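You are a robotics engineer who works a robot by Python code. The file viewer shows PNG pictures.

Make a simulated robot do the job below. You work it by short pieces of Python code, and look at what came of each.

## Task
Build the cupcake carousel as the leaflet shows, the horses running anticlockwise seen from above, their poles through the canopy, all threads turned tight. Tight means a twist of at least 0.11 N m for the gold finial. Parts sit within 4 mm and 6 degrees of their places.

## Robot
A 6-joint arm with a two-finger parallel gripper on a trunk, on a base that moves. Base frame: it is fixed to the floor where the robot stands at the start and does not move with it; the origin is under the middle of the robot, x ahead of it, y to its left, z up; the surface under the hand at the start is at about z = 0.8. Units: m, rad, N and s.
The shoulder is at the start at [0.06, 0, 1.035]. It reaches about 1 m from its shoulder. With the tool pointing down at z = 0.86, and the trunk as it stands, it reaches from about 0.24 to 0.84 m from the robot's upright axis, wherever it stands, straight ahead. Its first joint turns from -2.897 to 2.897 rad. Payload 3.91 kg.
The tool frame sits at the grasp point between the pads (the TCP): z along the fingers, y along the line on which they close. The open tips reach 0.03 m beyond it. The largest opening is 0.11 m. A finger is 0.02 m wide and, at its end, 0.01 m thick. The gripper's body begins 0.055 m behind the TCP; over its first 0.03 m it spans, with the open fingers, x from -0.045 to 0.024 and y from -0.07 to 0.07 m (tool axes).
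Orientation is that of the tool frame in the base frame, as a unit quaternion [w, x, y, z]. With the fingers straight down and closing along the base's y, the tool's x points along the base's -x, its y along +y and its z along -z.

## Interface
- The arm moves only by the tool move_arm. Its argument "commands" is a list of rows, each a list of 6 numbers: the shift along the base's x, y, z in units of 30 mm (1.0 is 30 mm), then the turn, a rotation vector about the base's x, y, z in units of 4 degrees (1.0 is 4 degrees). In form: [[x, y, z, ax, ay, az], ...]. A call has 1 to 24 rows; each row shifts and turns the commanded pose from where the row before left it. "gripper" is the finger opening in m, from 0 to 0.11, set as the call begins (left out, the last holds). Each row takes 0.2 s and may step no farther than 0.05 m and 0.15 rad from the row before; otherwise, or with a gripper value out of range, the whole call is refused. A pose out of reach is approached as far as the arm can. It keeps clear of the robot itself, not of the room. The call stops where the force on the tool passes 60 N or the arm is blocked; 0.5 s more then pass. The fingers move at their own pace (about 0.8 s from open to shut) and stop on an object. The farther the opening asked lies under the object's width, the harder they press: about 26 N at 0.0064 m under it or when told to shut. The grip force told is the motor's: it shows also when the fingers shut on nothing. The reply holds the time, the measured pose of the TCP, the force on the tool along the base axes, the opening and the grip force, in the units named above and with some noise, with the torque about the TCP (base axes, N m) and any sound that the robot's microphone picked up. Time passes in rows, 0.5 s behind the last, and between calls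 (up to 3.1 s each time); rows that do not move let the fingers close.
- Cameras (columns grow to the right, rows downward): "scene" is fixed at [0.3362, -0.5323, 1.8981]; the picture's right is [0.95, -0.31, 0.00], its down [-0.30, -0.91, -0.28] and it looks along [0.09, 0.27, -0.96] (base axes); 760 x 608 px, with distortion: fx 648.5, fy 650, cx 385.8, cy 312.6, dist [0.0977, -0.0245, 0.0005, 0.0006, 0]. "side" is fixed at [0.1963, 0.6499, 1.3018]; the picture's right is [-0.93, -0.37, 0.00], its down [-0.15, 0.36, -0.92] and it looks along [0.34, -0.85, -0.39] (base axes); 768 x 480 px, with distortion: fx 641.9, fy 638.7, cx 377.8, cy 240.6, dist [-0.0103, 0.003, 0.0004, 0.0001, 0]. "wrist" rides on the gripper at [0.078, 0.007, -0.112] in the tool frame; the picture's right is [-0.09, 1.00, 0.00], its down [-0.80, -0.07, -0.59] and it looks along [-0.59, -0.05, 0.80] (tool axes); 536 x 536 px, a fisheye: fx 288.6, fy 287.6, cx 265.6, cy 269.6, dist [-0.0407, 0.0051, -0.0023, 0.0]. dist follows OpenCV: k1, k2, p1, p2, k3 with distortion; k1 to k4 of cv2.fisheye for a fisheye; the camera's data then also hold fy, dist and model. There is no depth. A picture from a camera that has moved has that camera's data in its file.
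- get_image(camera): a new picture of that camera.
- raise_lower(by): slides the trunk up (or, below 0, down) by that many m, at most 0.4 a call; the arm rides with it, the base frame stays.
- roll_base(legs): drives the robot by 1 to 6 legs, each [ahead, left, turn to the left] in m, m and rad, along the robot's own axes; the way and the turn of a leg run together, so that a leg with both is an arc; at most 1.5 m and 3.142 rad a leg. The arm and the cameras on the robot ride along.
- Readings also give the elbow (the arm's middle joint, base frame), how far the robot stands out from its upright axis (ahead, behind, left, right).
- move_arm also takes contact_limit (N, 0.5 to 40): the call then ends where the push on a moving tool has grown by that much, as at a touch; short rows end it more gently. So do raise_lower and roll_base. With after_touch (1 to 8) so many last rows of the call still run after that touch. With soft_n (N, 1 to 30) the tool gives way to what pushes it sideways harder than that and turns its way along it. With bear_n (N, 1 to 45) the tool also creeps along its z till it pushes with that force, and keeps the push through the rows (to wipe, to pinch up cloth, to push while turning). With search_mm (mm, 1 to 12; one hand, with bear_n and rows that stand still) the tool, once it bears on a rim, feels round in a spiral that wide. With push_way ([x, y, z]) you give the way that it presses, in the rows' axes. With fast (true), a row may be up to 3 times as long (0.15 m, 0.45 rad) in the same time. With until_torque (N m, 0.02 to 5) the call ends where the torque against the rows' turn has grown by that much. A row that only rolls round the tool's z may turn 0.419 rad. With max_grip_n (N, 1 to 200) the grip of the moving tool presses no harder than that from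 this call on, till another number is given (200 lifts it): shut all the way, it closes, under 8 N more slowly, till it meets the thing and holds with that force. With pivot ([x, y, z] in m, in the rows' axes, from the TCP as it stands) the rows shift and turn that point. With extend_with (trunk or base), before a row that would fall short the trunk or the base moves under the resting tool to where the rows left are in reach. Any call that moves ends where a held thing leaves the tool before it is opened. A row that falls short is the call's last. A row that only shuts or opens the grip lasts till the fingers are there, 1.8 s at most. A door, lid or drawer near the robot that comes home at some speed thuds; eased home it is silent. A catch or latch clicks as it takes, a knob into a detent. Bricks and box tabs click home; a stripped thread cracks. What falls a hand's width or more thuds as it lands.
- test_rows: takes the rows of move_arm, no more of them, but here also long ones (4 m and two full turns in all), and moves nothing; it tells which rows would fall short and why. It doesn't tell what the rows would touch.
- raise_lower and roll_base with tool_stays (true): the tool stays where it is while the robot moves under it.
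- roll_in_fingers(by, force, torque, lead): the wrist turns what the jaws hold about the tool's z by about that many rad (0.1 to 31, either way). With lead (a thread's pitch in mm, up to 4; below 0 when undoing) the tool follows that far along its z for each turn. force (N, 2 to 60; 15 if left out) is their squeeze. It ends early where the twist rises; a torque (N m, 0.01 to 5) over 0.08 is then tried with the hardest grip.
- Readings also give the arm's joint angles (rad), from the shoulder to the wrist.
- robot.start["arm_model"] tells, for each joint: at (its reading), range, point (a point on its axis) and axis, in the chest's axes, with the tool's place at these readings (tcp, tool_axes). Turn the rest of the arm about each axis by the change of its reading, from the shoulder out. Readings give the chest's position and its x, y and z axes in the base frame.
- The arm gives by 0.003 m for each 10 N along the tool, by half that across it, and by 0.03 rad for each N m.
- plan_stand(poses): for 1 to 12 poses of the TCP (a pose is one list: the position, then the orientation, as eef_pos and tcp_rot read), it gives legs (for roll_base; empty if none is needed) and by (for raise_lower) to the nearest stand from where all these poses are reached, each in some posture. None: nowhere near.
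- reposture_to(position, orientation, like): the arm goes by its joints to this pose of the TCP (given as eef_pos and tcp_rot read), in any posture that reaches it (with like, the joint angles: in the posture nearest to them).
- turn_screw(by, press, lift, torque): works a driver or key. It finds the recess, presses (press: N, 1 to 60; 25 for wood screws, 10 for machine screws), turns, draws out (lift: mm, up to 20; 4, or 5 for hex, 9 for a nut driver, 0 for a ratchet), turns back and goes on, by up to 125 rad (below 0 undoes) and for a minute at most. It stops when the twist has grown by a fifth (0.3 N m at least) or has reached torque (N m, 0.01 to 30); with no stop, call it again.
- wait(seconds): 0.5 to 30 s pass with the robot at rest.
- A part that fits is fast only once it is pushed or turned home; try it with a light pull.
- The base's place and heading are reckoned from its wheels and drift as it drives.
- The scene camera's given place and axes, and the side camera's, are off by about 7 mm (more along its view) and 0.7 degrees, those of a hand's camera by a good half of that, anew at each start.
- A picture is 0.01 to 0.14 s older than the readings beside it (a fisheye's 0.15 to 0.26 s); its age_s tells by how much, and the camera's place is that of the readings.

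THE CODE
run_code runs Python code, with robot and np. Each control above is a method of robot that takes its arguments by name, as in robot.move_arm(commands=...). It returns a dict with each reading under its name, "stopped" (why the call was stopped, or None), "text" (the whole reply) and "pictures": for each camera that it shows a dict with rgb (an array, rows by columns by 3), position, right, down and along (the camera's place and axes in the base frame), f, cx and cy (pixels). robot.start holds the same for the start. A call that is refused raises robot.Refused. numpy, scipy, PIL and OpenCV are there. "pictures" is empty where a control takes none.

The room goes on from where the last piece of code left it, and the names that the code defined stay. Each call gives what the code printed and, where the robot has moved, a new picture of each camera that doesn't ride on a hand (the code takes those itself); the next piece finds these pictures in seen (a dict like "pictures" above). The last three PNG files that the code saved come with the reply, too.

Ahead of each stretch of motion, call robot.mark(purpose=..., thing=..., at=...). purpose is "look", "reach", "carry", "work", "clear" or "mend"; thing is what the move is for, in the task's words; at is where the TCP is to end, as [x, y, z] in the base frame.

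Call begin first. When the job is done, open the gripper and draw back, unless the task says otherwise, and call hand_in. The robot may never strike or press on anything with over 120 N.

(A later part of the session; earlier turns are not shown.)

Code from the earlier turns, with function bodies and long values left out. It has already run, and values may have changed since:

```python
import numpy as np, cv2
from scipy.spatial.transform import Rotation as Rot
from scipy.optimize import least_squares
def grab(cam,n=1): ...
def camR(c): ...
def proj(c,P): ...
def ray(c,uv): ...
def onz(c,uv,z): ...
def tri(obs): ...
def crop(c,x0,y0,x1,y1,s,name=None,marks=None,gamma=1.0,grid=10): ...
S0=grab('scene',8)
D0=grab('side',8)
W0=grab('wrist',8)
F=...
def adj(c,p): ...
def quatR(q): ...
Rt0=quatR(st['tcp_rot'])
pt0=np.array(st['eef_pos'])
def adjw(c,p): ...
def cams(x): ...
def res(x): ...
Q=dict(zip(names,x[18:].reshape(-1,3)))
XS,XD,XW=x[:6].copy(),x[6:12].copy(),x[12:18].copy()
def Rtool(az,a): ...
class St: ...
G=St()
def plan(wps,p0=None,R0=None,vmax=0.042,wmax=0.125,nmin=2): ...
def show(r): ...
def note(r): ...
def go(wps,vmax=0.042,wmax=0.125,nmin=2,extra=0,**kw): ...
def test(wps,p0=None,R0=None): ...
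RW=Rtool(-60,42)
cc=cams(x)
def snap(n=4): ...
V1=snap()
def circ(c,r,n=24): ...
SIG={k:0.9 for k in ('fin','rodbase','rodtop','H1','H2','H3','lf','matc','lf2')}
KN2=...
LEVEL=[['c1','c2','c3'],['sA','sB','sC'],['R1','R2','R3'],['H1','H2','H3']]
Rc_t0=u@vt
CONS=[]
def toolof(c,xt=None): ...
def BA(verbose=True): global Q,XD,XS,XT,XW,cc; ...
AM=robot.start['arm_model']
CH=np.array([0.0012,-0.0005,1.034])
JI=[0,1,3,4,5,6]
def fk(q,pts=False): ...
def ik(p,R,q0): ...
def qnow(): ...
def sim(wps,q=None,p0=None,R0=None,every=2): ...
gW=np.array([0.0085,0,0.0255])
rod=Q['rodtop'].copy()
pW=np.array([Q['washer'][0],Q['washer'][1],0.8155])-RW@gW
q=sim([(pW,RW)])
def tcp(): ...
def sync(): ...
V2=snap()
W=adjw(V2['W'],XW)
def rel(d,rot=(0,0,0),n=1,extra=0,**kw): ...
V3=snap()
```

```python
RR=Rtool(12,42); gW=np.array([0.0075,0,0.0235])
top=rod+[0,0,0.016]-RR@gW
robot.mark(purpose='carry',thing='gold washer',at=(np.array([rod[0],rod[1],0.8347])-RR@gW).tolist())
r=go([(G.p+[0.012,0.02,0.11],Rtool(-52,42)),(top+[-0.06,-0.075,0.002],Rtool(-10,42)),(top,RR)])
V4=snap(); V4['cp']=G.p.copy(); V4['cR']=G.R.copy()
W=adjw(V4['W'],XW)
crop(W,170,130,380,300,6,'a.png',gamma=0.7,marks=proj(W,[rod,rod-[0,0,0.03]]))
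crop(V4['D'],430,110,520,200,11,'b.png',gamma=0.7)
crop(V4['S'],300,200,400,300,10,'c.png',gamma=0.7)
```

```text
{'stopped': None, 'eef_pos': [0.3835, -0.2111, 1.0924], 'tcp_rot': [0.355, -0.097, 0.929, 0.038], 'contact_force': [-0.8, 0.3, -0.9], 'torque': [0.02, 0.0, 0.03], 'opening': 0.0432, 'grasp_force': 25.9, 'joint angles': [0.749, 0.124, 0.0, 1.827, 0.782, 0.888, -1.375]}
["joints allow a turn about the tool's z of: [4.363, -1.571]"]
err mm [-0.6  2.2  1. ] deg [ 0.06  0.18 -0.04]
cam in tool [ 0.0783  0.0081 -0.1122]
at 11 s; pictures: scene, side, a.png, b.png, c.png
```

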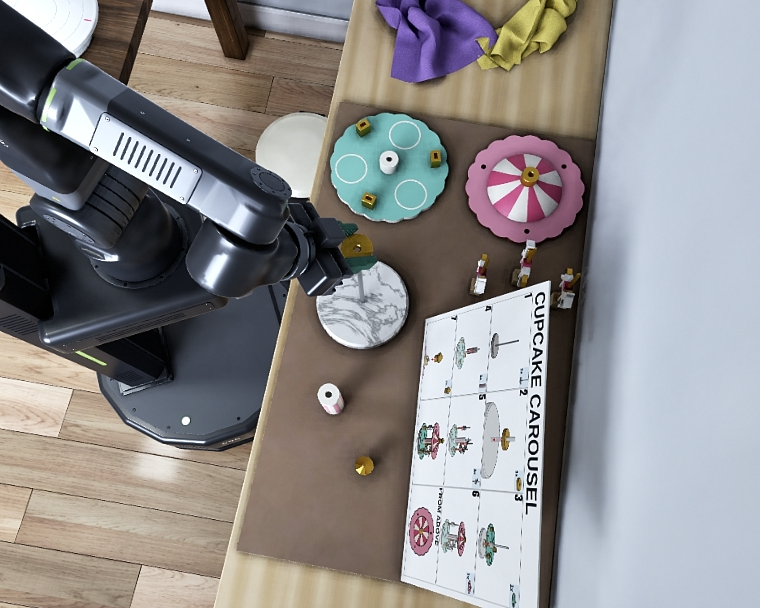

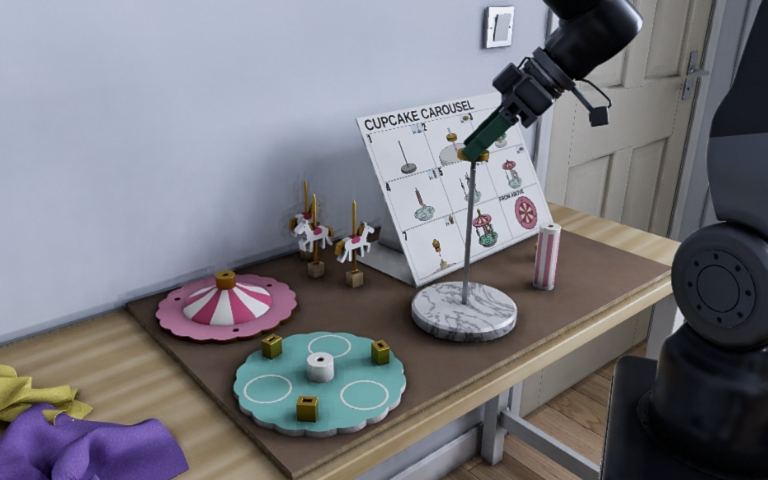

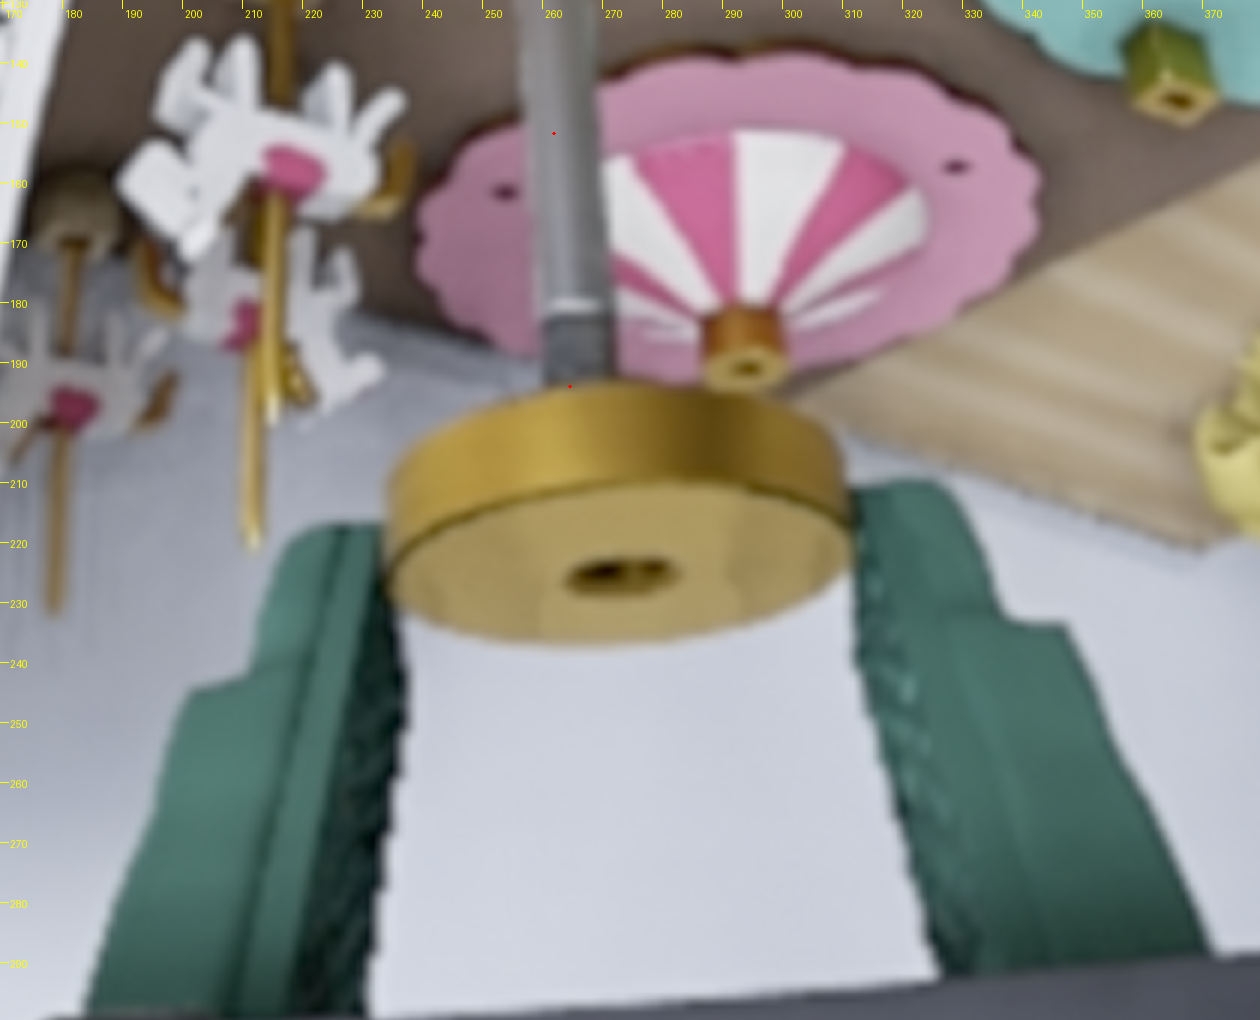

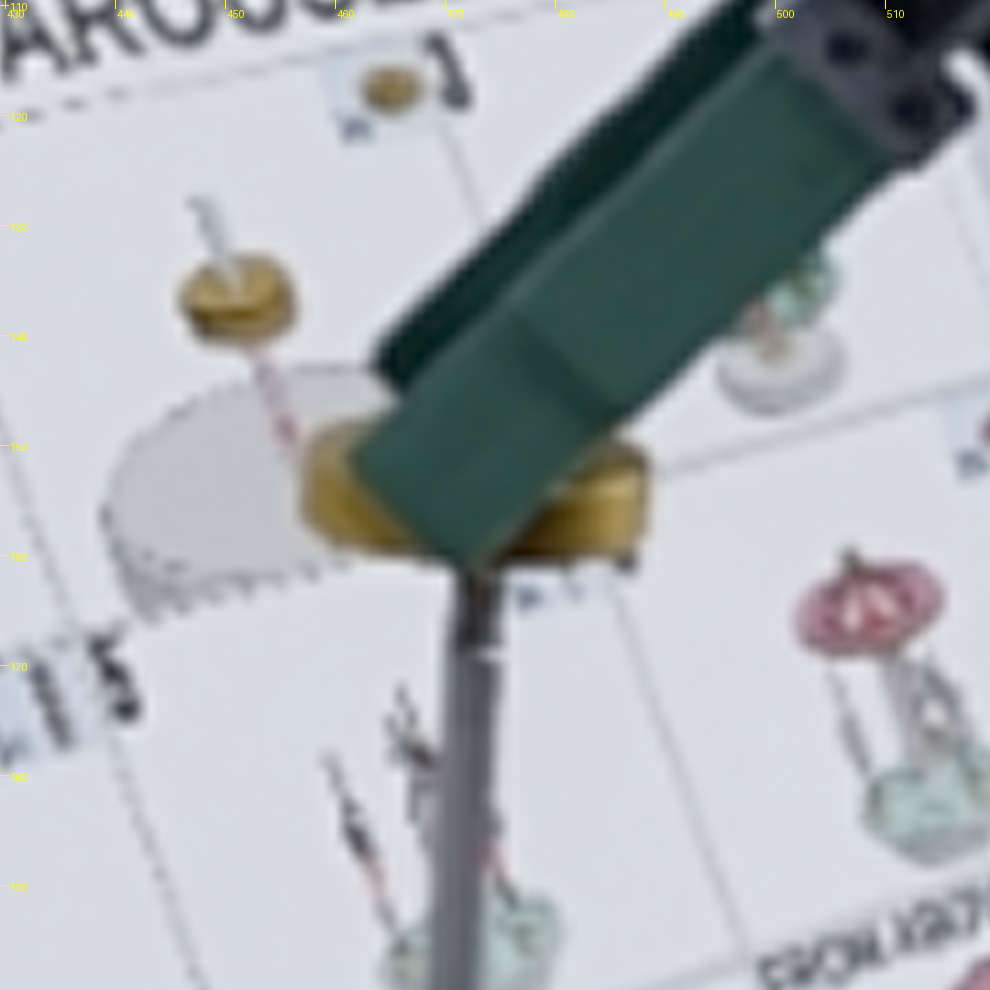

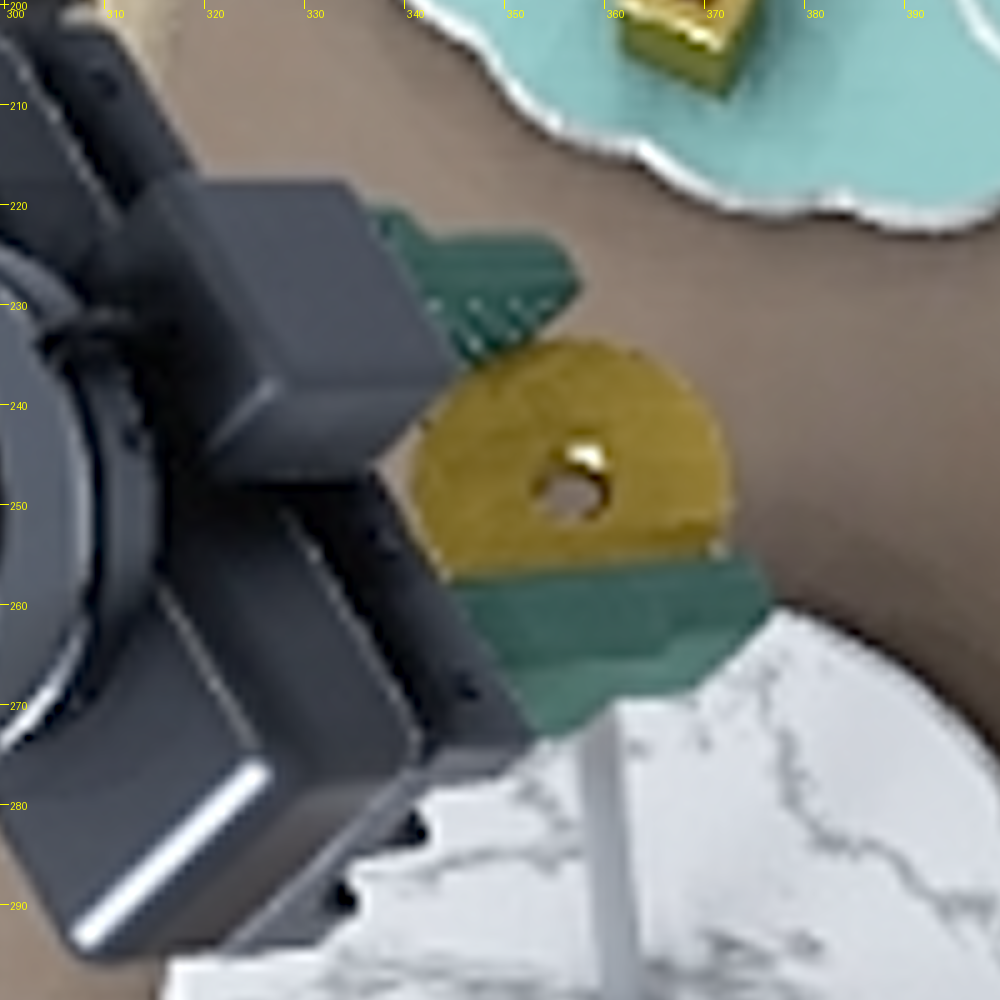

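```python
crop(V4['W'],90,0,300,150,6,'a.png',gamma=0.7)
crop(V4['W'],280,0,490,160,6,'b.png',gamma=0.7)
crop(V4['W'],0,0,536,400,2.4,'c.png',gamma=0.8,grid=20)
```

```text
at 11 s; pictures: a.png, b.png, c.png
```

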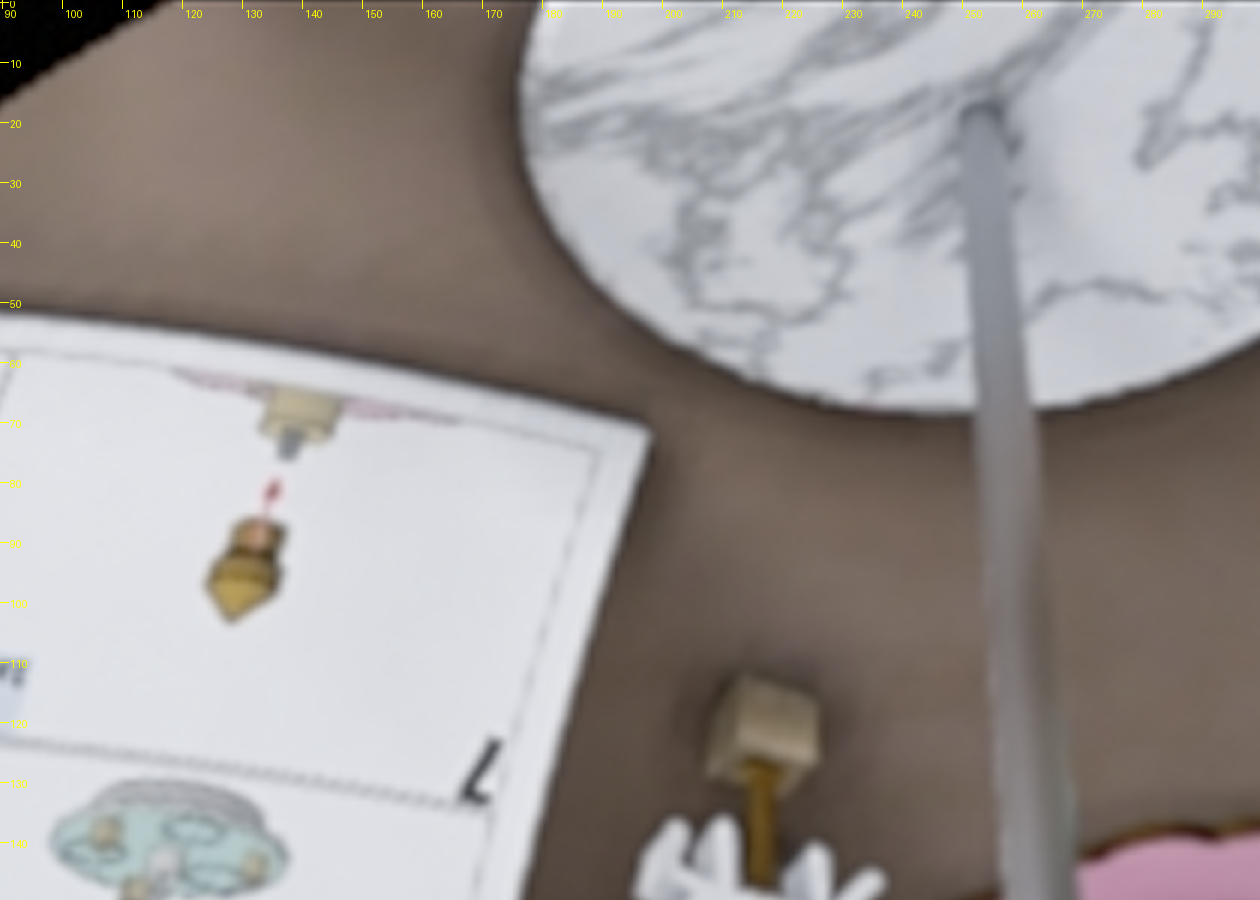

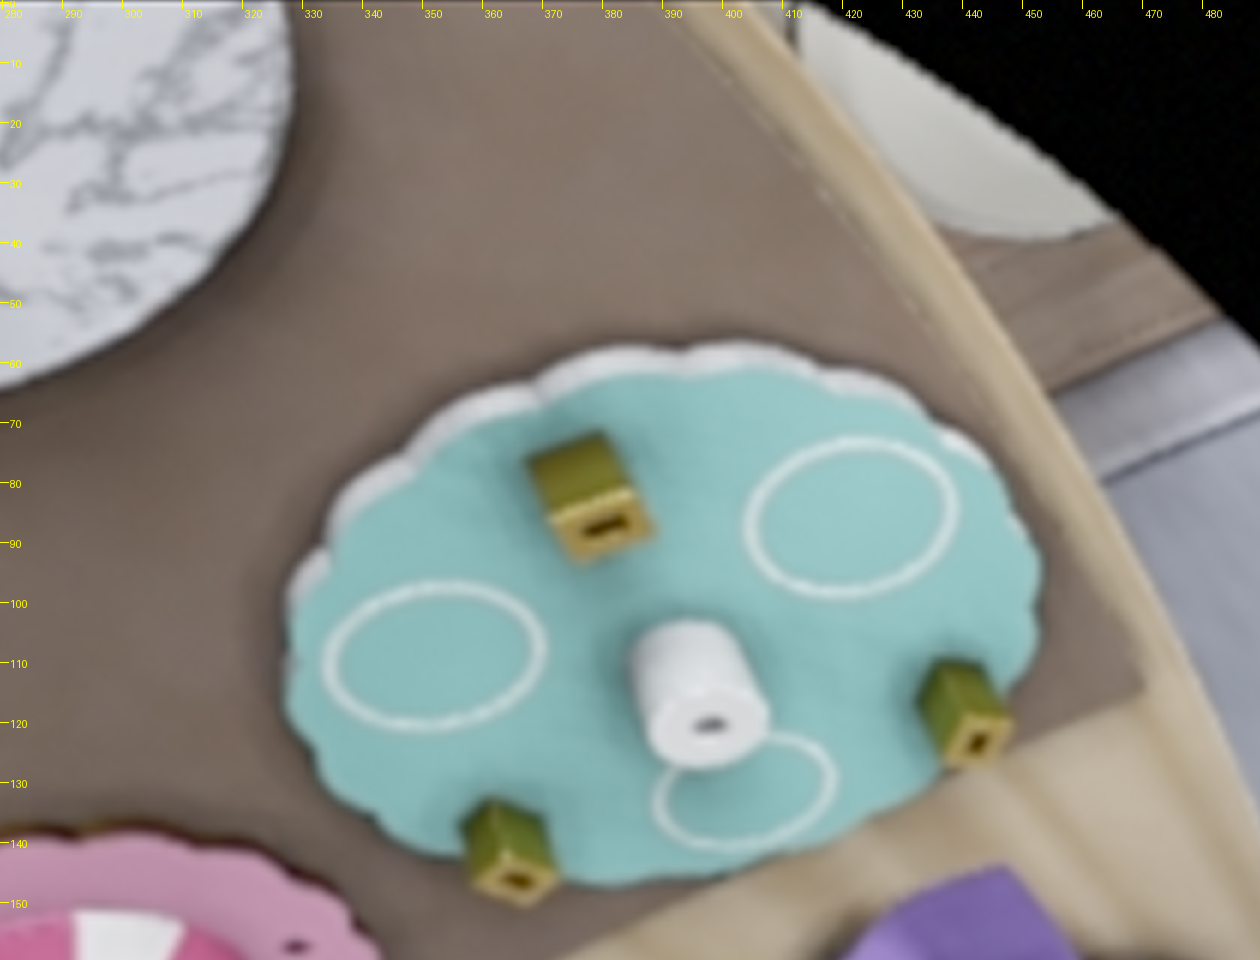

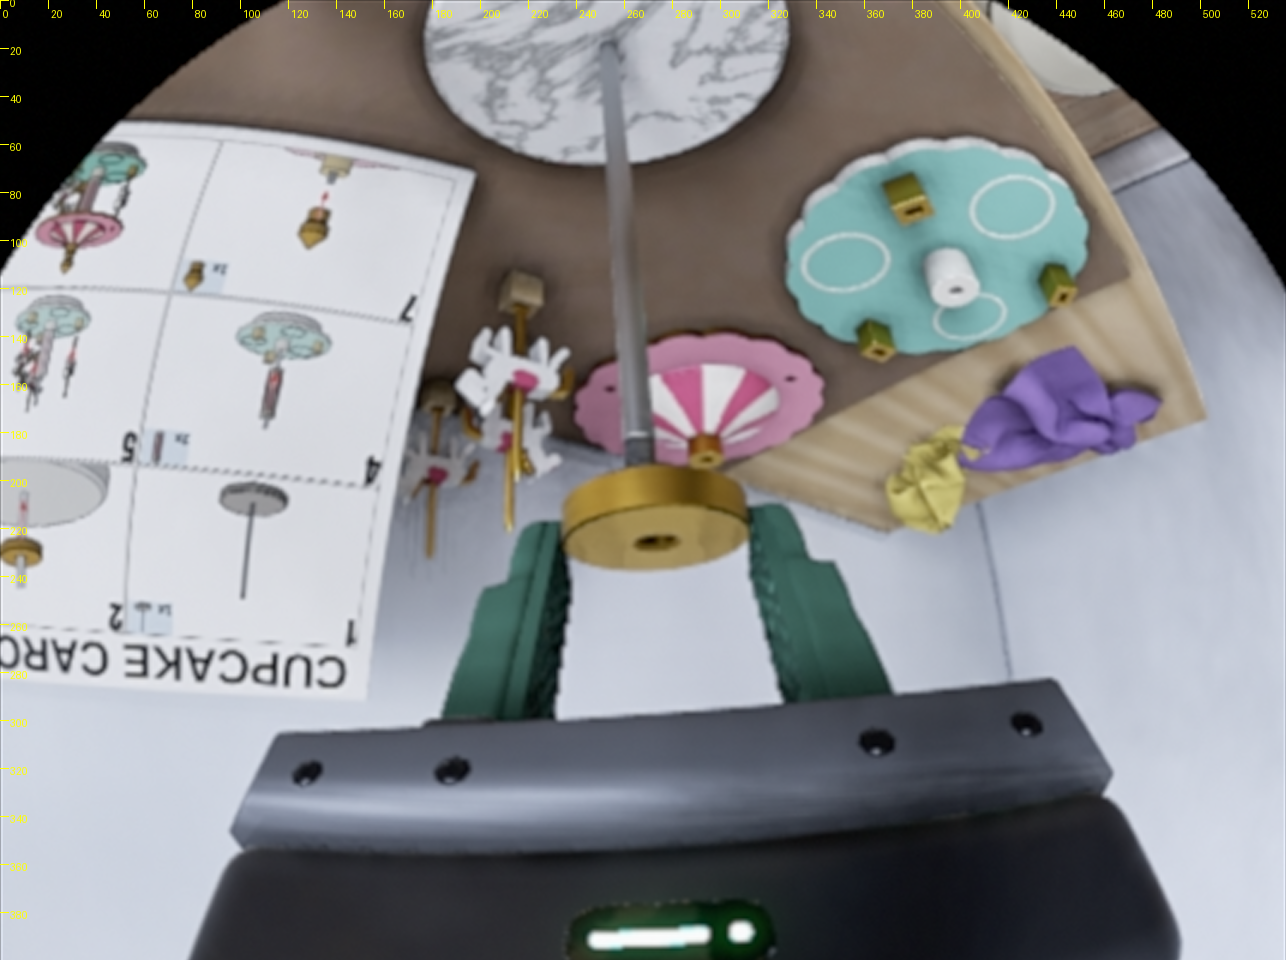

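```python
from scipy.ndimage import map_coordinates, gaussian_filter
pc_n=np.array([0.0783,0.0072,-0.1122]); Rc_n=Rc_t0.copy()
def nomtool(c):
    Rt=camR(c).T@Rc_n; return c['position']-Rt@pc_n,Rt
def prior(v):
    a,b=nomtool(v['W']); ps=[a,v['p']]; Rs=[b,v['R']]
    if 'cp' in v: ps.append(v['cp'])
    return np.mean(ps,0),Rot.from_matrix(np.array(Rs)).mean().as_matrix()
def wcam(c,p,R,xw=None):
    xw=XW if xw is None else xw
    d=dict(c); Rc=Rc_n@R.T; d['position']=p+R@pc_n+Rc.T@xw[:3]; d['right'],d['down'],d['along']=Rot.from_rotvec(xw[3:]).as_matrix()@Rc
    return d
V0=dict(W=W0,S=S0,D=D0,p=pt0,R=Rt0)
V1['cp']=np.array([0.2005473,-0.46379488,0.89172922]); V2['cp']=np.array([0.19759156,-0.46392321,0.83972082])
VV={'W':V0,'W1':V1,'W2':V2,'W4':V4}
for k,uv in dict(c1=(329.0,157.3),c3=(253.7,161.5),chub=(294.3,190.9),sA=(366.0,146.2),sB=(380.3,87.2),sC=(442.6,123.4),hub=(398.0,120.3),H1=(215.2,200.3),H2=(211.8,221.2),H3=(178.5,232.2),R2=(351.9,109.1),R3=(421.6,86.2),R1=(403.8,131.6),lf=(198.7,71),rodbase=(253.4,19.5)).items(): F[k]['W4']=uv
F['washer']['W2']=(273.3,220.3); F['lf2']['W2']=(285,273)
F['ltop']=dict(S=(549.8,279.8),D=(356,118),W4=(152.3,290.5)); SIG['ltop']=0.8
KN2+=[('S','W2',(-0.01,-.036,.03),(287,512.5),.6),('S','W2',(-0.01,.036,.03),(319.5,476),.6),('D','W2',(0.01,-.036,.03),(624.5,266.6),.6),('D','W2',(-0.01,-.036,.03),(621,256.3),.6),
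('D','W4',(-0.01,-.0216,.03),(463,142.3),.6),('D','W4',(-0.01,.0316,.03),(461,151.3),.8),('D','W4',(0.01,.0316,.03),(471.5,162),.8),('S','W4',(-0.01,.0216,.03),(358.2,228.2),.7)]
def BA(verbose=True):
    global XS,XD,XW,Q,cc,TP
    vs=list(VV); PR={k:prior(VV[k]) for k in vs}; nv=18+6*len(vs)
    def cams(x):
        d={'S':adj(S0,x[:6]),'D':adj(D0,x[6:12])}; T={}
        for i,k in enumerate(vs):
            e=x[18+6*i:24+6*i]; T[k]=(PR[k][0]+e[:3],Rot.from_rotvec(e[3:]).as_matrix()@PR[k][1]); d[k]=wcam(VV[k]['W'],*T[k],x[12:18])
        return d,T
    names=list(F); x0=np.r_[XS,XD,XW,np.zeros(6*len(vs))]; c0,_=cams(x0)
    P0=np.array([tri([(c0[c],uv) for c,uv in F[k].items()])[0] for k in names])
    by={c:[(i,F[k][c],SIG.get(k,0.3)) for i,k in enumerate(names) if c in F[k]] for c in c0}
    def res(x):
        c_,T=cams(x); P=x[nv:].reshape(-1,3); r=[]; q=dict(zip(names,P))
        for c,l in by.items():
            if l: r+=list(((proj(c_[c],P[[a[0] for a in l]])-np.array([a[1] for a in l]))/np.array([a[2] for a in l])[:,None]).ravel())
        for c,tv,pt,uv,sg in KN2: r+=list((proj(c_[c],T[tv][0]+T[tv][1]@np.array(pt))[0]-uv)/sg)
        r+=list((x[18:nv].reshape(-1,6)/np.array([.0007]*3+[.0015]*3)).ravel())
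        r+=list(x[0:3]/0.006)+list(x[3:6]/0.009)+list(x[6:9]/0.006)+list(x[9:12]/0.009)+list(x[12:15]/0.004)+list(x[15:18]/0.005)
        r+=list((q['rodtop']-q['rodbase'])[:2]/0.0005)
        for g in LEVEL:
            z=np.array([q[k][2] for k in g]); r+=list((z-z.mean())/0.0004)
        r+=list((q['chub']-(q['c1']+q['c2']+q['c3'])/3)[:2]/0.0003)+list((q['hub']-(q['sA']+q['sB']+q['sC'])/3)[:2]/0.0003)
        for f in CONS: r+=list(f(q,T))
        return np.array(r)
    sol=least_squares(res,np.r_[x0,P0.ravel()],x_scale=0.001,loss='soft_l1',f_scale=2,max_nfev=25)
    x=sol.x; XS,XD,XW=[x[6*i:6*i+6].copy() for i in range(3)]; cc,TP=cams(x); Q=dict(zip(names,x[nv:].reshape(-1,3)))
    print('cost',round(sol.cost,1)); print((x[:nv].reshape(-1,6)*1000).round(1))
    sd=np.sqrt(np.diag(np.linalg.inv(sol.jac.T@sol.jac)))[nv:].reshape(-1,3)
    for k,s in zip(names,sd):
        if verbose is True or k in verbose: print(k,Q[k].round(4),(s*1000).round(1),' '.join(c+str((proj(cc[c],Q[k])[0]-uv).round(1)) for c,uv in F[k].items()))
    if verbose is True:
        for c,tv,pt,uv,sg in KN2: a,b=TP[tv]; print(c,tv,(proj(cc[c],a+b@np.array(pt))[0]-uv).round(1),end='; ')
CONS=[lambda q,T:[(q['washer'][2]-q['R2'][2])/0.001,(q['lf'][2]-q['lf2'][2])/0.001]]
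BA()
print(TP['W4'][0]-G.p)
```

```text
cost 47.6
[[ -5.8   1.7   4.7 -11.5   0.6   4.4]
 [ -1.6  -6.4  -3.   -4.4   7.2   1.4]
 [ -4.4   2.6  -5.3   2.9   1.4  -0.7]
 [  0.4  -0.7   0.7  -1.   -1.2  -0.5]
 [ -0.1  -0.1  -1.    0.1   0.2  -0.1]
 [  0.4   0.9   0.4  -0.3  -0.3  -0.2]
 [ -0.7   0.   -0.2   0.2   1.7   1.3]]
rodtop [ 0.395  -0.2112  1.0545] [0.7 0.9 1. ] S[ 0.2 -0.5] D[-0.2  0.8] W[-0.5 -0. ]
rodbase [ 0.3949 -0.2113  0.8311] [0.7 0.8 1.5] S[0. 0.] D[-0.5 -0.8] W[ 1.  -0.8] W4[-0.6 -0.1]
col [ 0.2957 -0.363   0.9179] [0.5 0.7 0.7] S[ 0.  -0.1] D[-0.1  0.2] W[-0.3 -0. ]
washer [ 0.2035 -0.4726  0.8172] [0.6 0.8 0.6] S[0.1 0.3] D[0.5 0.2] W1[-0.1 -0. ] W2[ 0.3 -0. ]
hub [0.5197 0.0262 0.8409] [0.9 0.9 0.8] S[-0.1 -0.1] D[-0.1  0.1] W[-0.1 -0.1] W4[-0.1  0.2]
sA [0.6023 0.0068 0.8402] [1.  1.  0.8] S[0.  0.1] D[ 0.  -0.4] W[ 0.2 -0. ] W4[ 0.  -0.2]
sB [ 0.4616 -0.0354  0.8406] [0.8 0.8 0.8] D[0.1 0.2] W[-0.3  0.2] W4[ 0.3 -0. ]
sC [0.4954 0.1075 0.8406] [0.9 1.1 0.8] D[0.1 0.1] W[-0.1  0.1] W4[ 0. -0.]
c1 [ 0.6855 -0.0295  0.8154] [1.1 1.1 1. ] S[0.  0.1] D[-0. -0.] W4[ 0.2 -0.1]
c2 [ 0.8249 -0.0755  0.8153] [1.4 1.3 1.1] S[-0.  -0.1] D[ 0.1 -0. ]
c3 [ 0.7153 -0.1734  0.8154] [1.1 1.  1. ] S[ 0.1 -0. ] D[0.1 0. ] W4[ 0.1 -0. ]
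chub [ 0.7418 -0.0927  0.8664] [1.1 1.1 1. ] S[0.  0.1] D[-0.1  0.1] W4[-0.2  0.2]
R1 [0.5678 0.0768 0.8165] [1.  1.1 0.9] S[0. 0.] D[0. 0.] W4[0. 0.]
R2 [ 0.5398 -0.0412  0.8165] [0.9 0.9 0.8] S[ 0.1 -0. ] D[0.2 0. ] W[0.  0.1] W4[0.1 0. ]
R3 [0.4517 0.0417 0.8165] [0.9 0.9 0.8] D[ 0.1 -0.1] W[0.3 0.2] W4[-0.1 -0.3]
H1 [ 0.5918 -0.2444  0.9592] [1.3 1.1 1. ] S[ 0.2 -0.1] D[-0.1  0.3] W4[-0.1 -0.5]
H2 [ 0.6676 -0.2511  0.9591] [1.4 1.3 1.1] S[-0.1 -0.1] D[-0.1 -0.4] W4[-0.1 -0.3]
H3 [ 0.7147 -0.3107  0.959 ] [1.4 1.4 1.1] S[-0.  -0.3] D[ 0.2 -0.7] W4[-0. -0.]
fin [ 0.3131 -0.4757  0.851 ] [1.1 1.2 1.1] S[ 0.2 -1.5] W[-1.3  0.4] W1[-0.5 -0.3]
lf [ 0.4914 -0.2711  0.8096] [1.1 1.1 1.3] S[-0.4  0.6] D[-0.6  0.2] W[1.1 0. ] W4[-0.7 -0.3]
matc [ 0.0877 -0.535   0.8073] [1.  1.6 1.3] S[-0.8  0.1] D[ 0.2 -0.4] W1[ 0.5 -0.2]
lf2 [ 0.318  -0.6556  0.8089] [1.2 1.5 1.2] S[ 0.1 -0.2] W1[-0.1 -0.2] W2[0. 1.]
ltop [ 0.628  -0.3336  1.0716] [1.3 1.1 1.1] S[-0.4  0.1] D[-0.7 -0.1] W4[-0.2  0. ]
W W [ 0.5 -1.3]; W W [0.9 0.4]; W W [-0.8 -1.2]; W W [-1.9  0.4]; D W [-0.5 -0.3]; D W [ 0.1 -0.2]; D W [-0.5 -0.6]; D W [0.2 0.4]; W1 W1 [ 0.2 -1.6]; W1 W1 [1.3 1.2]; W1 W1 [-1.7 -0.8]; W1 W1 [-1.7  2.5]; S W1 [ 0. -0.]; S W1 [-0.7  0.4]; D W1 [-0.1  0.1]; D W1 [ 0.  -0.2]; S W2 [ 0.7 -0.6]; S W2 [-0.1 -0. ]; D W2 [-1.1 -0.4]; D W2 [-0.4 -0.2]; D W4 [0.1 0. ]; D W4 [0.1 0.5]; D W4 [0.2 0. ]; S W4 [-0.4 -0.1]; [-0.00120142  0.00194555  0.00053259]
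at 11 s; pictures: none, as the robot has not moved
```

```python
def edges(c,P,T,half=2.5,tl=1.0):
    """P: 3D contour points, T: 3D tangents. returns found pixel, normal, strength"""
    uv=proj(c,P); t=proj(c,P+T*1e-4)-uv; t/=np.linalg.norm(t,axis=1)[:,None]; n=np.c_[-t[:,1],t[:,0]]
    s=np.arange(-half-1,half+1.01,0.1); im=(np.clip(c['rgb'],0,255)/255.)**1.5
    prof=0
    for o in (-tl,0,tl):
        X=uv[:,None,:]+s[None,:,None]*n[:,None,:]+o*t[:,None,:]
        prof=prof+np.stack([map_coordinates(im[...,k],[X[...,1],X[...,0]],order=3,mode='nearest') for k in range(3)],-1)/3
    g=np.linalg.norm(prof[:,10:]-prof[:,:-10],axis=2); sm=(s[10:]+s[:-10])/2
    i=g.argmax(1); ok=(i>2)&(i<len(sm)-3)
    return uv+sm[i][:,None]*n,n,g.max(1)*ok
def fit(x0,parts,extra=None,halves=(3,1.5,1.2),thr=0.03,verbose=True):
    """parts: list of (camera or f(x)->camera, f(x,cam)->(P,T))"""
    x=np.array(x0,float); cam=lambda c,x:c(x) if callable(c) else c
    for h in halves:
        ob=[edges(cam(c,x),*f(x,cam(c,x)),half=h) for c,f in parts]
        def res(x,split=False):
            r=[((proj(cam(c,x),f(x,cam(c,x))[0])-e)*n).sum(1)*(g>thr) for (c,f),(e,n,g) in zip(parts,ob)]
            if split: return r
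            return np.r_[np.concatenate(r)/0.3,extra(x) if extra else []]
        s=least_squares(res,x,x_scale=0.001,loss='cauchy',f_scale=1.5); x=s.x
    if verbose: print('n/median/rms',[(int((o[2]>thr).sum()),round(float(np.median(r)),2),round(float(np.sqrt(np.mean(r**2))),2)) for r,o in zip(res(x,True),ob)])
    fit.ob=[o[0][o[2]>thr] for o in ob]; fit.sd=np.sqrt(np.diag(np.linalg.pinv(s.jac.T@s.jac)))
    return x
def cyl(c,p0,r,hs,ax=(0,0,1),sides=(1,-1)):
    ax=np.array(ax,float); ax/=np.linalg.norm(ax); C_=np.array(p0)+np.outer(hs,ax); v=c['position']-np.array(p0); v=v-ax*(v@ax); d=np.linalg.norm(v); v/=d; s=np.cross(ax,v)
    k=r/d; P=np.concatenate([C_+r*(k*v+sg*np.sqrt(1-k*k)*s) for sg in sides]); return P,np.tile(ax,(len(P),1))
def arc(c,p0,r,angs,ax=(0,0,1)):
    """angles in degrees from the side that faces the camera"""
    ax=np.array(ax,float); ax/=np.linalg.norm(ax); v=c['position']-np.array(p0); v=v-ax*(v@ax); v/=np.linalg.norm(v); s=np.cross(ax,v); a=np.radians(angs)[:,None]
    return np.array(p0)+r*(np.cos(a)*v+np.sin(a)*s),-np.sin(a)*v+np.cos(a)*s
def wi(c,v,k): d=dict(c); d['rgb']=v[k]['rgb']; return d
L=np.linspace
rf=lambda z0,z1,n:(lambda x,c:cyl(c,[x[0],x[1],0],x[2],L(z0,z1,n)))
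xr=fit([.395,-.2112,.004],[(cc['W4'],rf(0.98,1.04,25)),(cc['W'],rf(0.95,1.04,25)),(wi(cc['D'],V1,'D'),rf(0.95,1.04,30)),(wi(cc['S'],V1,'S'),rf(0.9,1.02,15))]); print(xr.round(5),fit.sd)
o1=fit.ob
c4=TP['W4'][0]+TP['W4'][1]@gW; D4=wi(cc['D'],V4,'D'); S4=wi(cc['S'],V4,'S')
xw=fit([c4[0],c4[1],c4[2]+0.004,0.022],[(cc['W4'],lambda x,c:arc(c,x[:3]-[0,0,.0003],x[3]-.0003,L(115,245,25))),(cc['W4'],lambda x,c:arc(c,x[:3]-[0,0,.0077],x[3]-.0003,np.r_[L(-65,65,25)])),(cc['W4'],lambda x,c:cyl(c,x[:3],x[3],L(-.006,-.002,4))),
 (D4,lambda x,c:cyl(c,x[:3],x[3],L(-.0055,-.003,6))),(S4,lambda x,c:arc(c,x[:3],x[3],L(100,230,20)))]); print(xw.round(5),fit.sd)
print('offset rod-washer mm',(xr[:2]-xw[:2])*1000)
crop(V4['W'],200,130,350,260,8,'a.png',gamma=0.7,marks=np.r_[o1[0],fit.ob[0],fit.ob[1],fit.ob[2]])
crop(V4['D'],440,135,500,200,14,'b.png',gamma=0.7,marks=np.r_[o1[2],fit.ob[3]])
crop(V4['S'],330,220,390,280,14,'c.png',gamma=0.7,marks=np.r_[fit.ob[4],proj(S4,xw[:3])])
```

```text
n/median/rms [(40, 0.0, 0.41), (45, 0.11, 0.47), (56, -0.21, 0.37), (30, -0.09, 0.2)]
[ 0.39465 -0.21107  0.00391] [4.58058807e-05 4.65809834e-05 3.33575622e-05]
n/median/rms [(25, -0.01, 0.14), (0, 0.0, 0.0), (5, 0.0, 0.41), (12, 0.0, 0.19), (19, 0.32, 0.69)]
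[ 0.39521 -0.20865  1.07141  0.02166] [1.22399254e-04 8.05192022e-05 7.04290544e-05 7.45167557e-05]
offset rod-washer mm [-0.56394523 -2.42380295]
at 11 s; pictures: a.png, b.png, c.png
```

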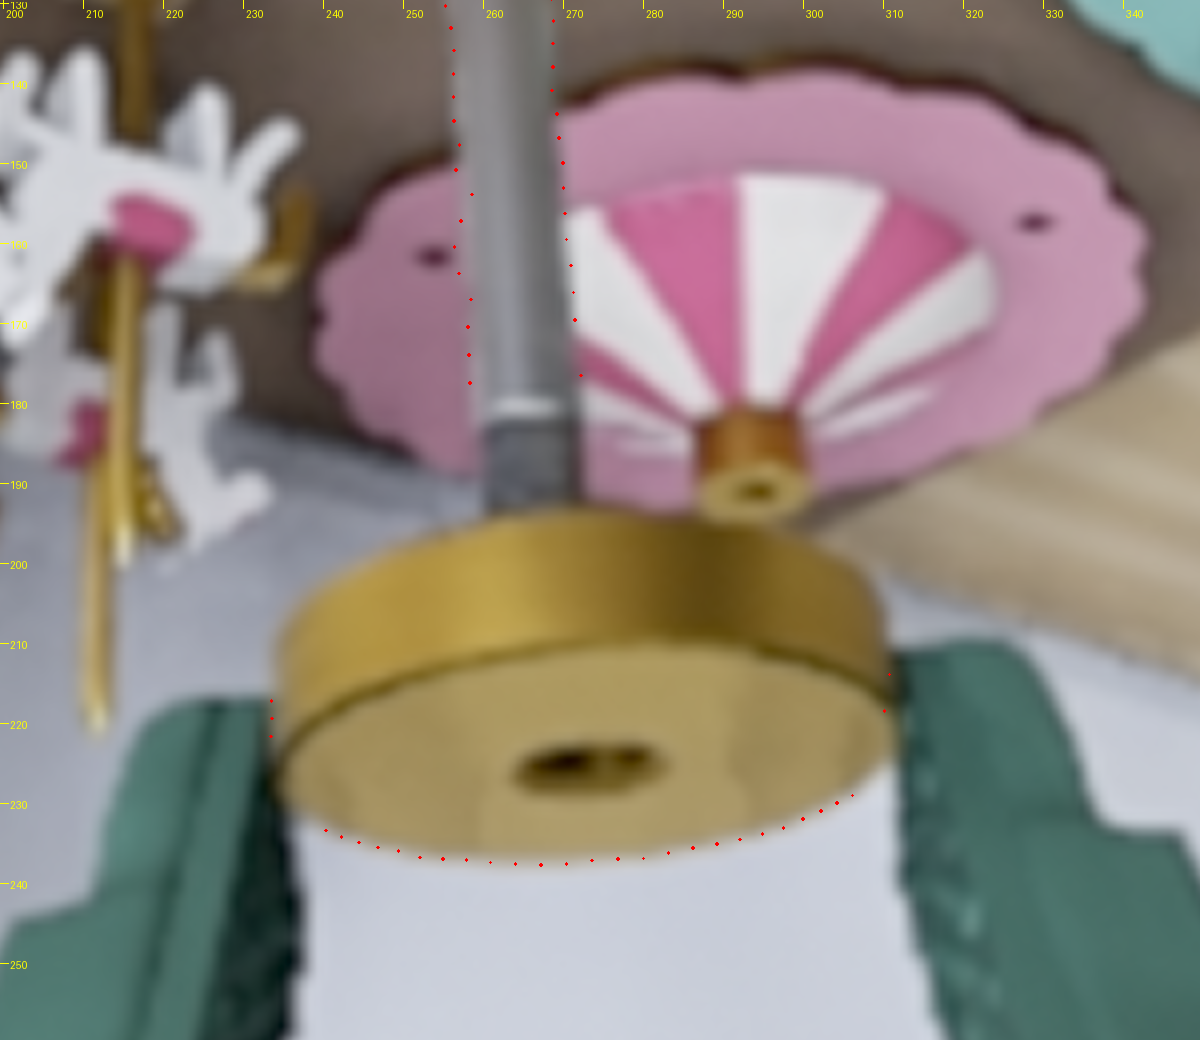

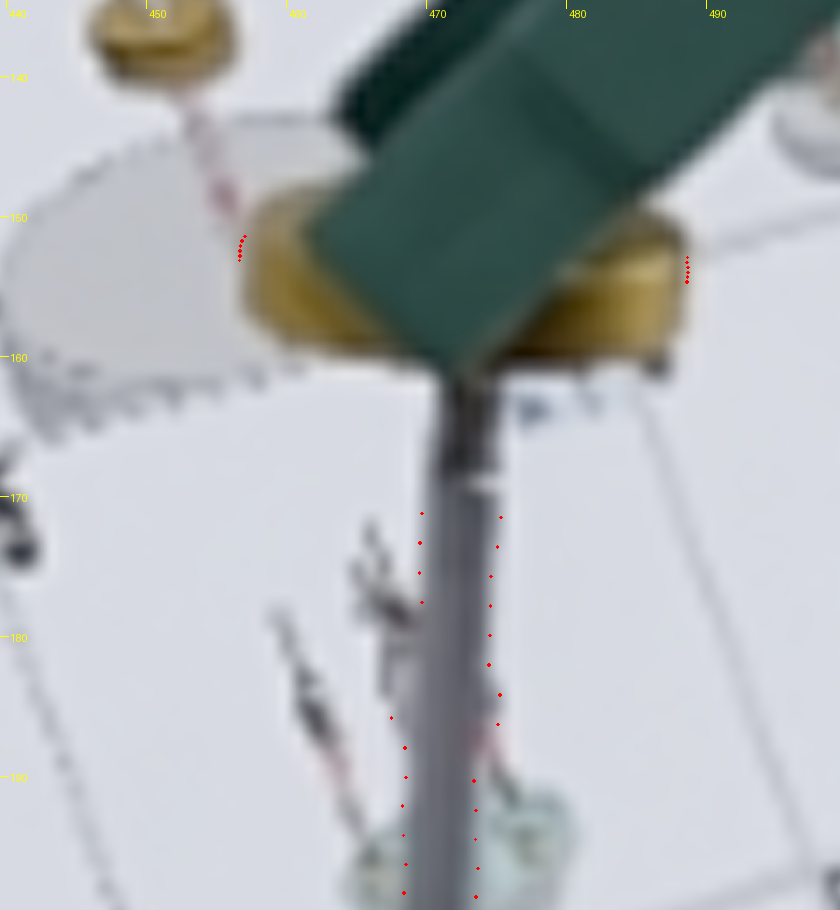

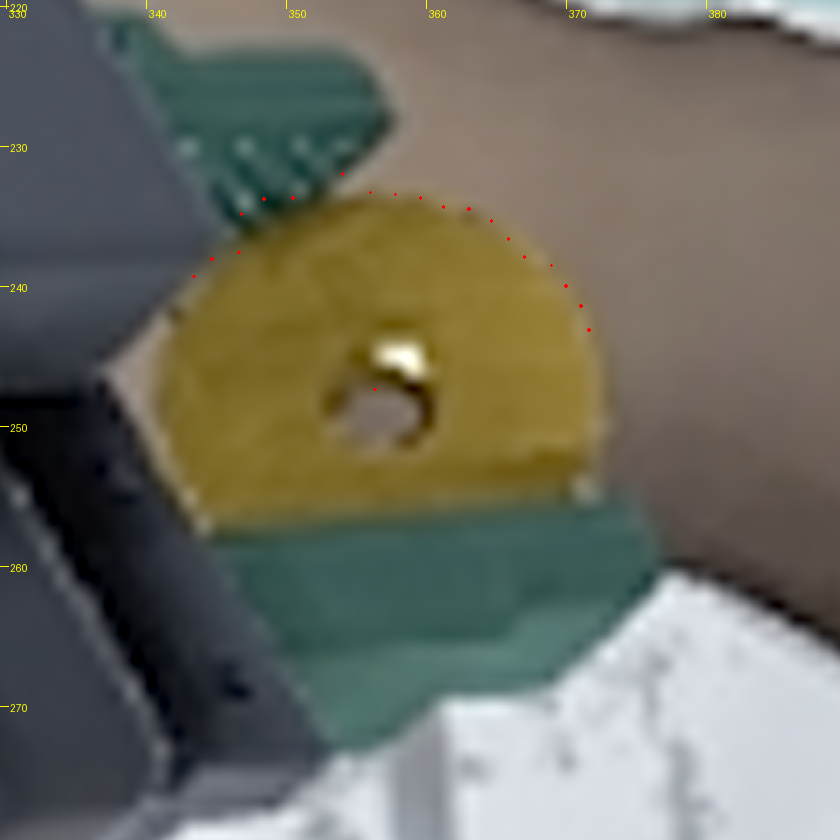

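```python
ROD=xr[:2].copy()
gWm=TP['W4'][1].T@(xw[:3]-TP['W4'][0]); print(gWm)
r=rel([-0.0005,-0.0024,-0.004],n=2)
def snap(n=4):
    v=dict(W=grab('wrist',n),S=grab('scene',n),D=grab('side',n),p=G.mp.copy(),R=G.mR.copy(),open=G.last['opening'],cp=G.p.copy(),cR=G.R.copy())
    v['tp'],v['tR']=prior(v); v['cW']=wcam(v['W'],v['tp'],v['tR']); v['cS']=wi(cc['S'],v,'S'); v['cD']=wi(cc['D'],v,'D')
    return v
V5=snap()
def lateral(v,z0,z1,rr=0.0039):
    """rod position along the tool's y, seen by the hand camera"""
    y=v['tR'][:,1]*[1,1,0]; y/=np.linalg.norm(y)
    x=fit([0.0,rr],[(v['cW'],lambda x,c:cyl(c,np.r_[ROD,0]+y*x[0],x[1],L(z0,z1,25)))]); return np.r_[ROD,0]+y*x[0],y
pr,y=lateral(V5,0.98,1.04); pw=V5['tp']+V5['tR']@gWm
print('rod-washer along y mm',(pr-pw)@y*1000, pw)
x2=fit([0,0.022],[(V5['cD'],lambda x,c:cyl(c,pw+[x[0],0,0],x[1],L(-.0055,-.003,6)))]); print('x: rod-washer',(ROD[0]-pw[0]-x2[0])*1000,x2)
crop(V5['W'],200,130,350,260,8,'a.png',gamma=0.7)
crop(V5['S'],330,220,390,280,14,'c.png',gamma=0.7)
```

```text
[ 4.25738962e-03 -4.27441517e-05  2.36926591e-02]
{'stopped': None, 'eef_pos': [0.3828, -0.2146, 1.0894], 'tcp_rot': [0.355, -0.097, 0.929, 0.038], 'contact_force': [0.2, -0.5, -0.4], 'torque': [0.0, 0.03, 0.01], 'opening': 0.0432, 'grasp_force': 25.3, 'joint angles': [0.759, 0.133, 0.0, 1.829, 0.792, 0.885, -1.396]}
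["joints allow a turn about the tool's z of: [4.363, -1.571]"]
n/median/rms [(41, 0.0, 0.29)]
rod-washer along y mm 0.48065070233936236 [ 0.39522941 -0.21167697  1.06792209]
n/median/rms [(12, -0.0, 0.04)]
x: rod-washer 0.5439048276859231 [-0.00112239  0.0214709 ]
at 12 s; pictures: scene, side, a.png, c.png
```

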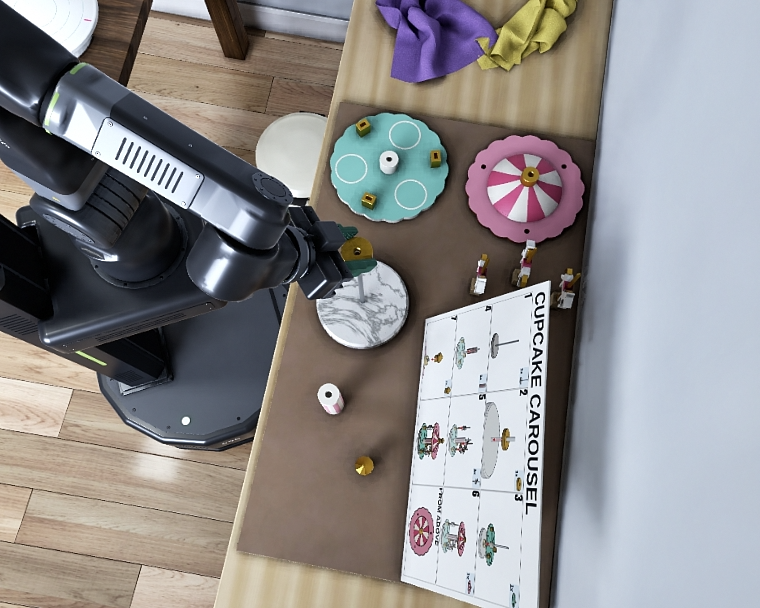

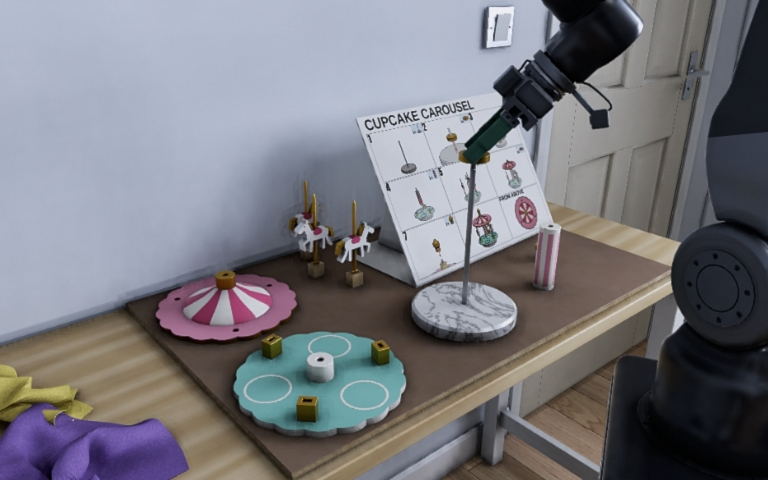

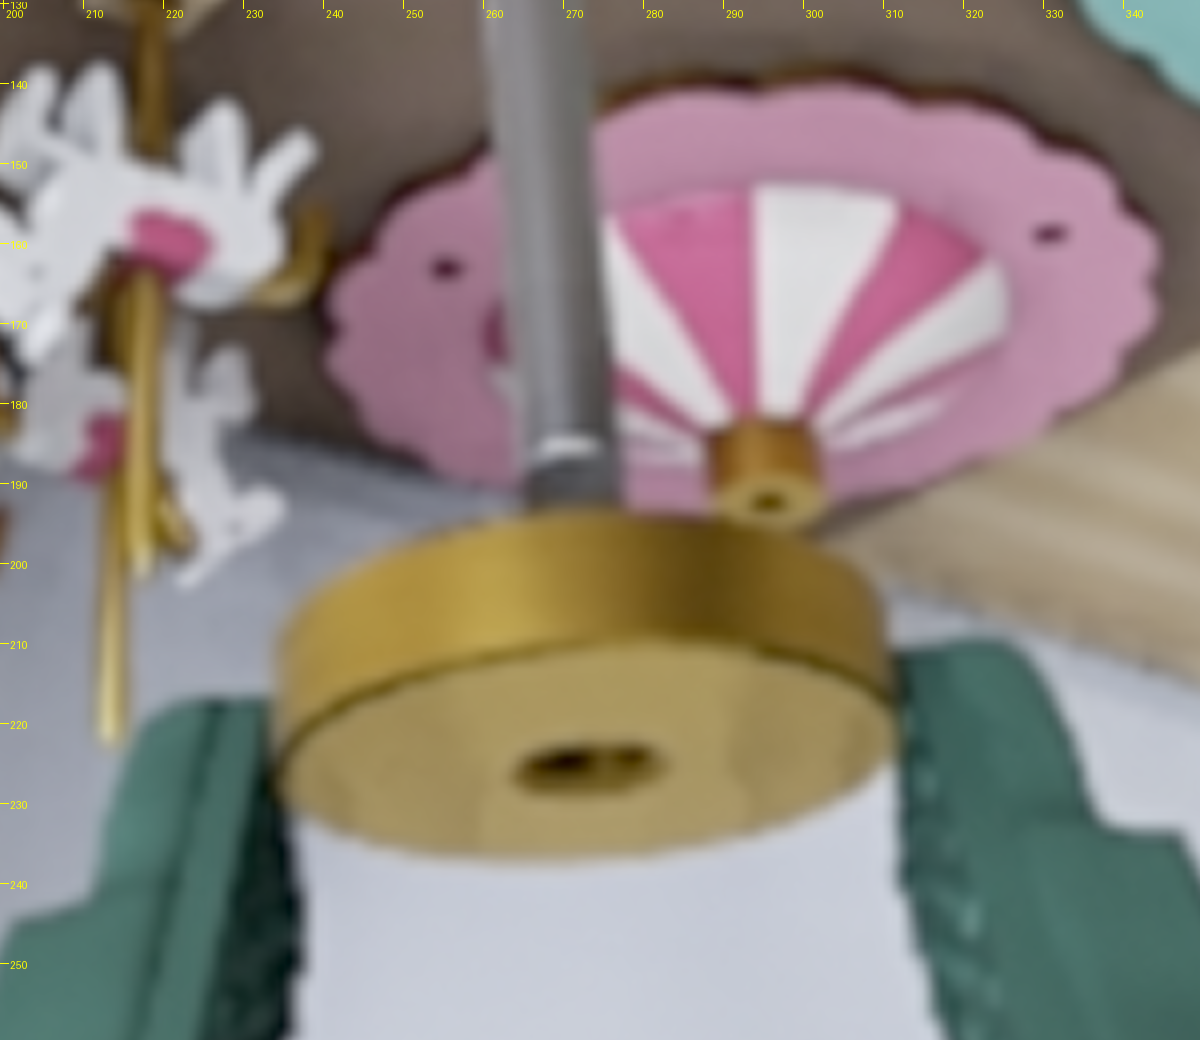

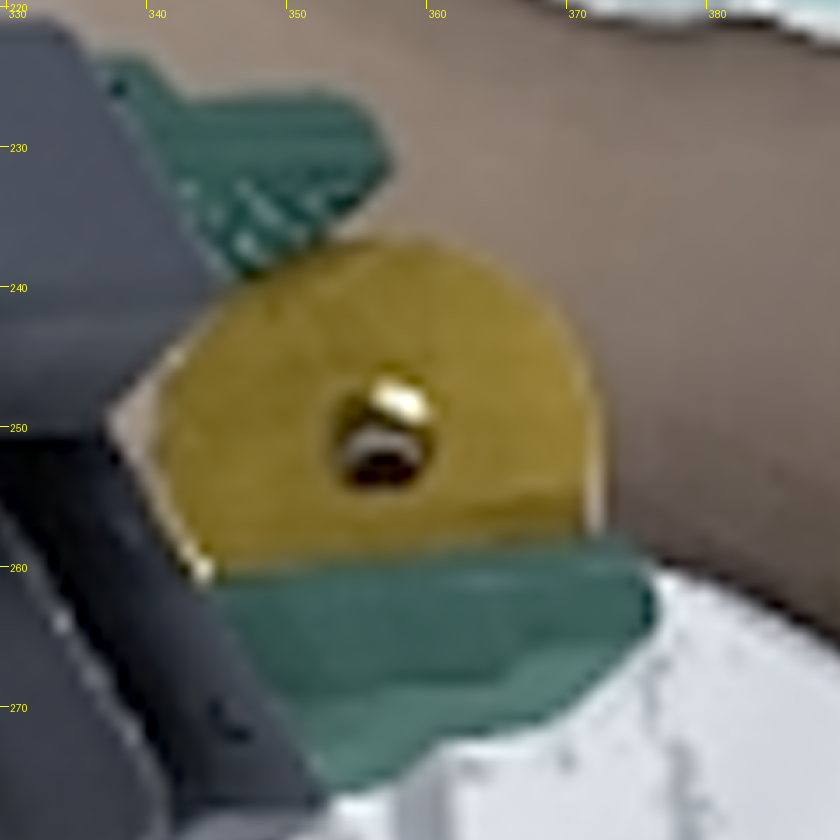

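```python
rows=[[0.0003/0.03,0.0004/0.03,-0.003/0.03,0,0,0]]+[[0,0,-0.004/0.03,0,0,0]]*8
r=robot.move_arm(commands=rows,contact_limit=4); note(r)
if r['stopped'] is None: G.p=G.p+np.array(rows).sum(0)[:3]*0.03
V6=snap(2)
crop(V6['W'],200,150,350,300,6,'a.png',gamma=0.7)
```

```text
{'stopped': None, 'eef_pos': [0.3832, -0.2141, 1.0548], 'tcp_rot': [0.355, -0.098, 0.929, 0.039], 'contact_force': [0.5, 1.1, -1.0], 'torque': [0.04, -0.01, -0.03], 'opening': 0.0432, 'grasp_force': 25.6, 'joint angles': [0.77, 0.199, 0.0, 1.868, 0.86, 0.824, -1.506]}
["joints allow a turn about the tool's z of: [4.538, -1.396]"]
at 14 s; pictures: scene, side, a.png
```

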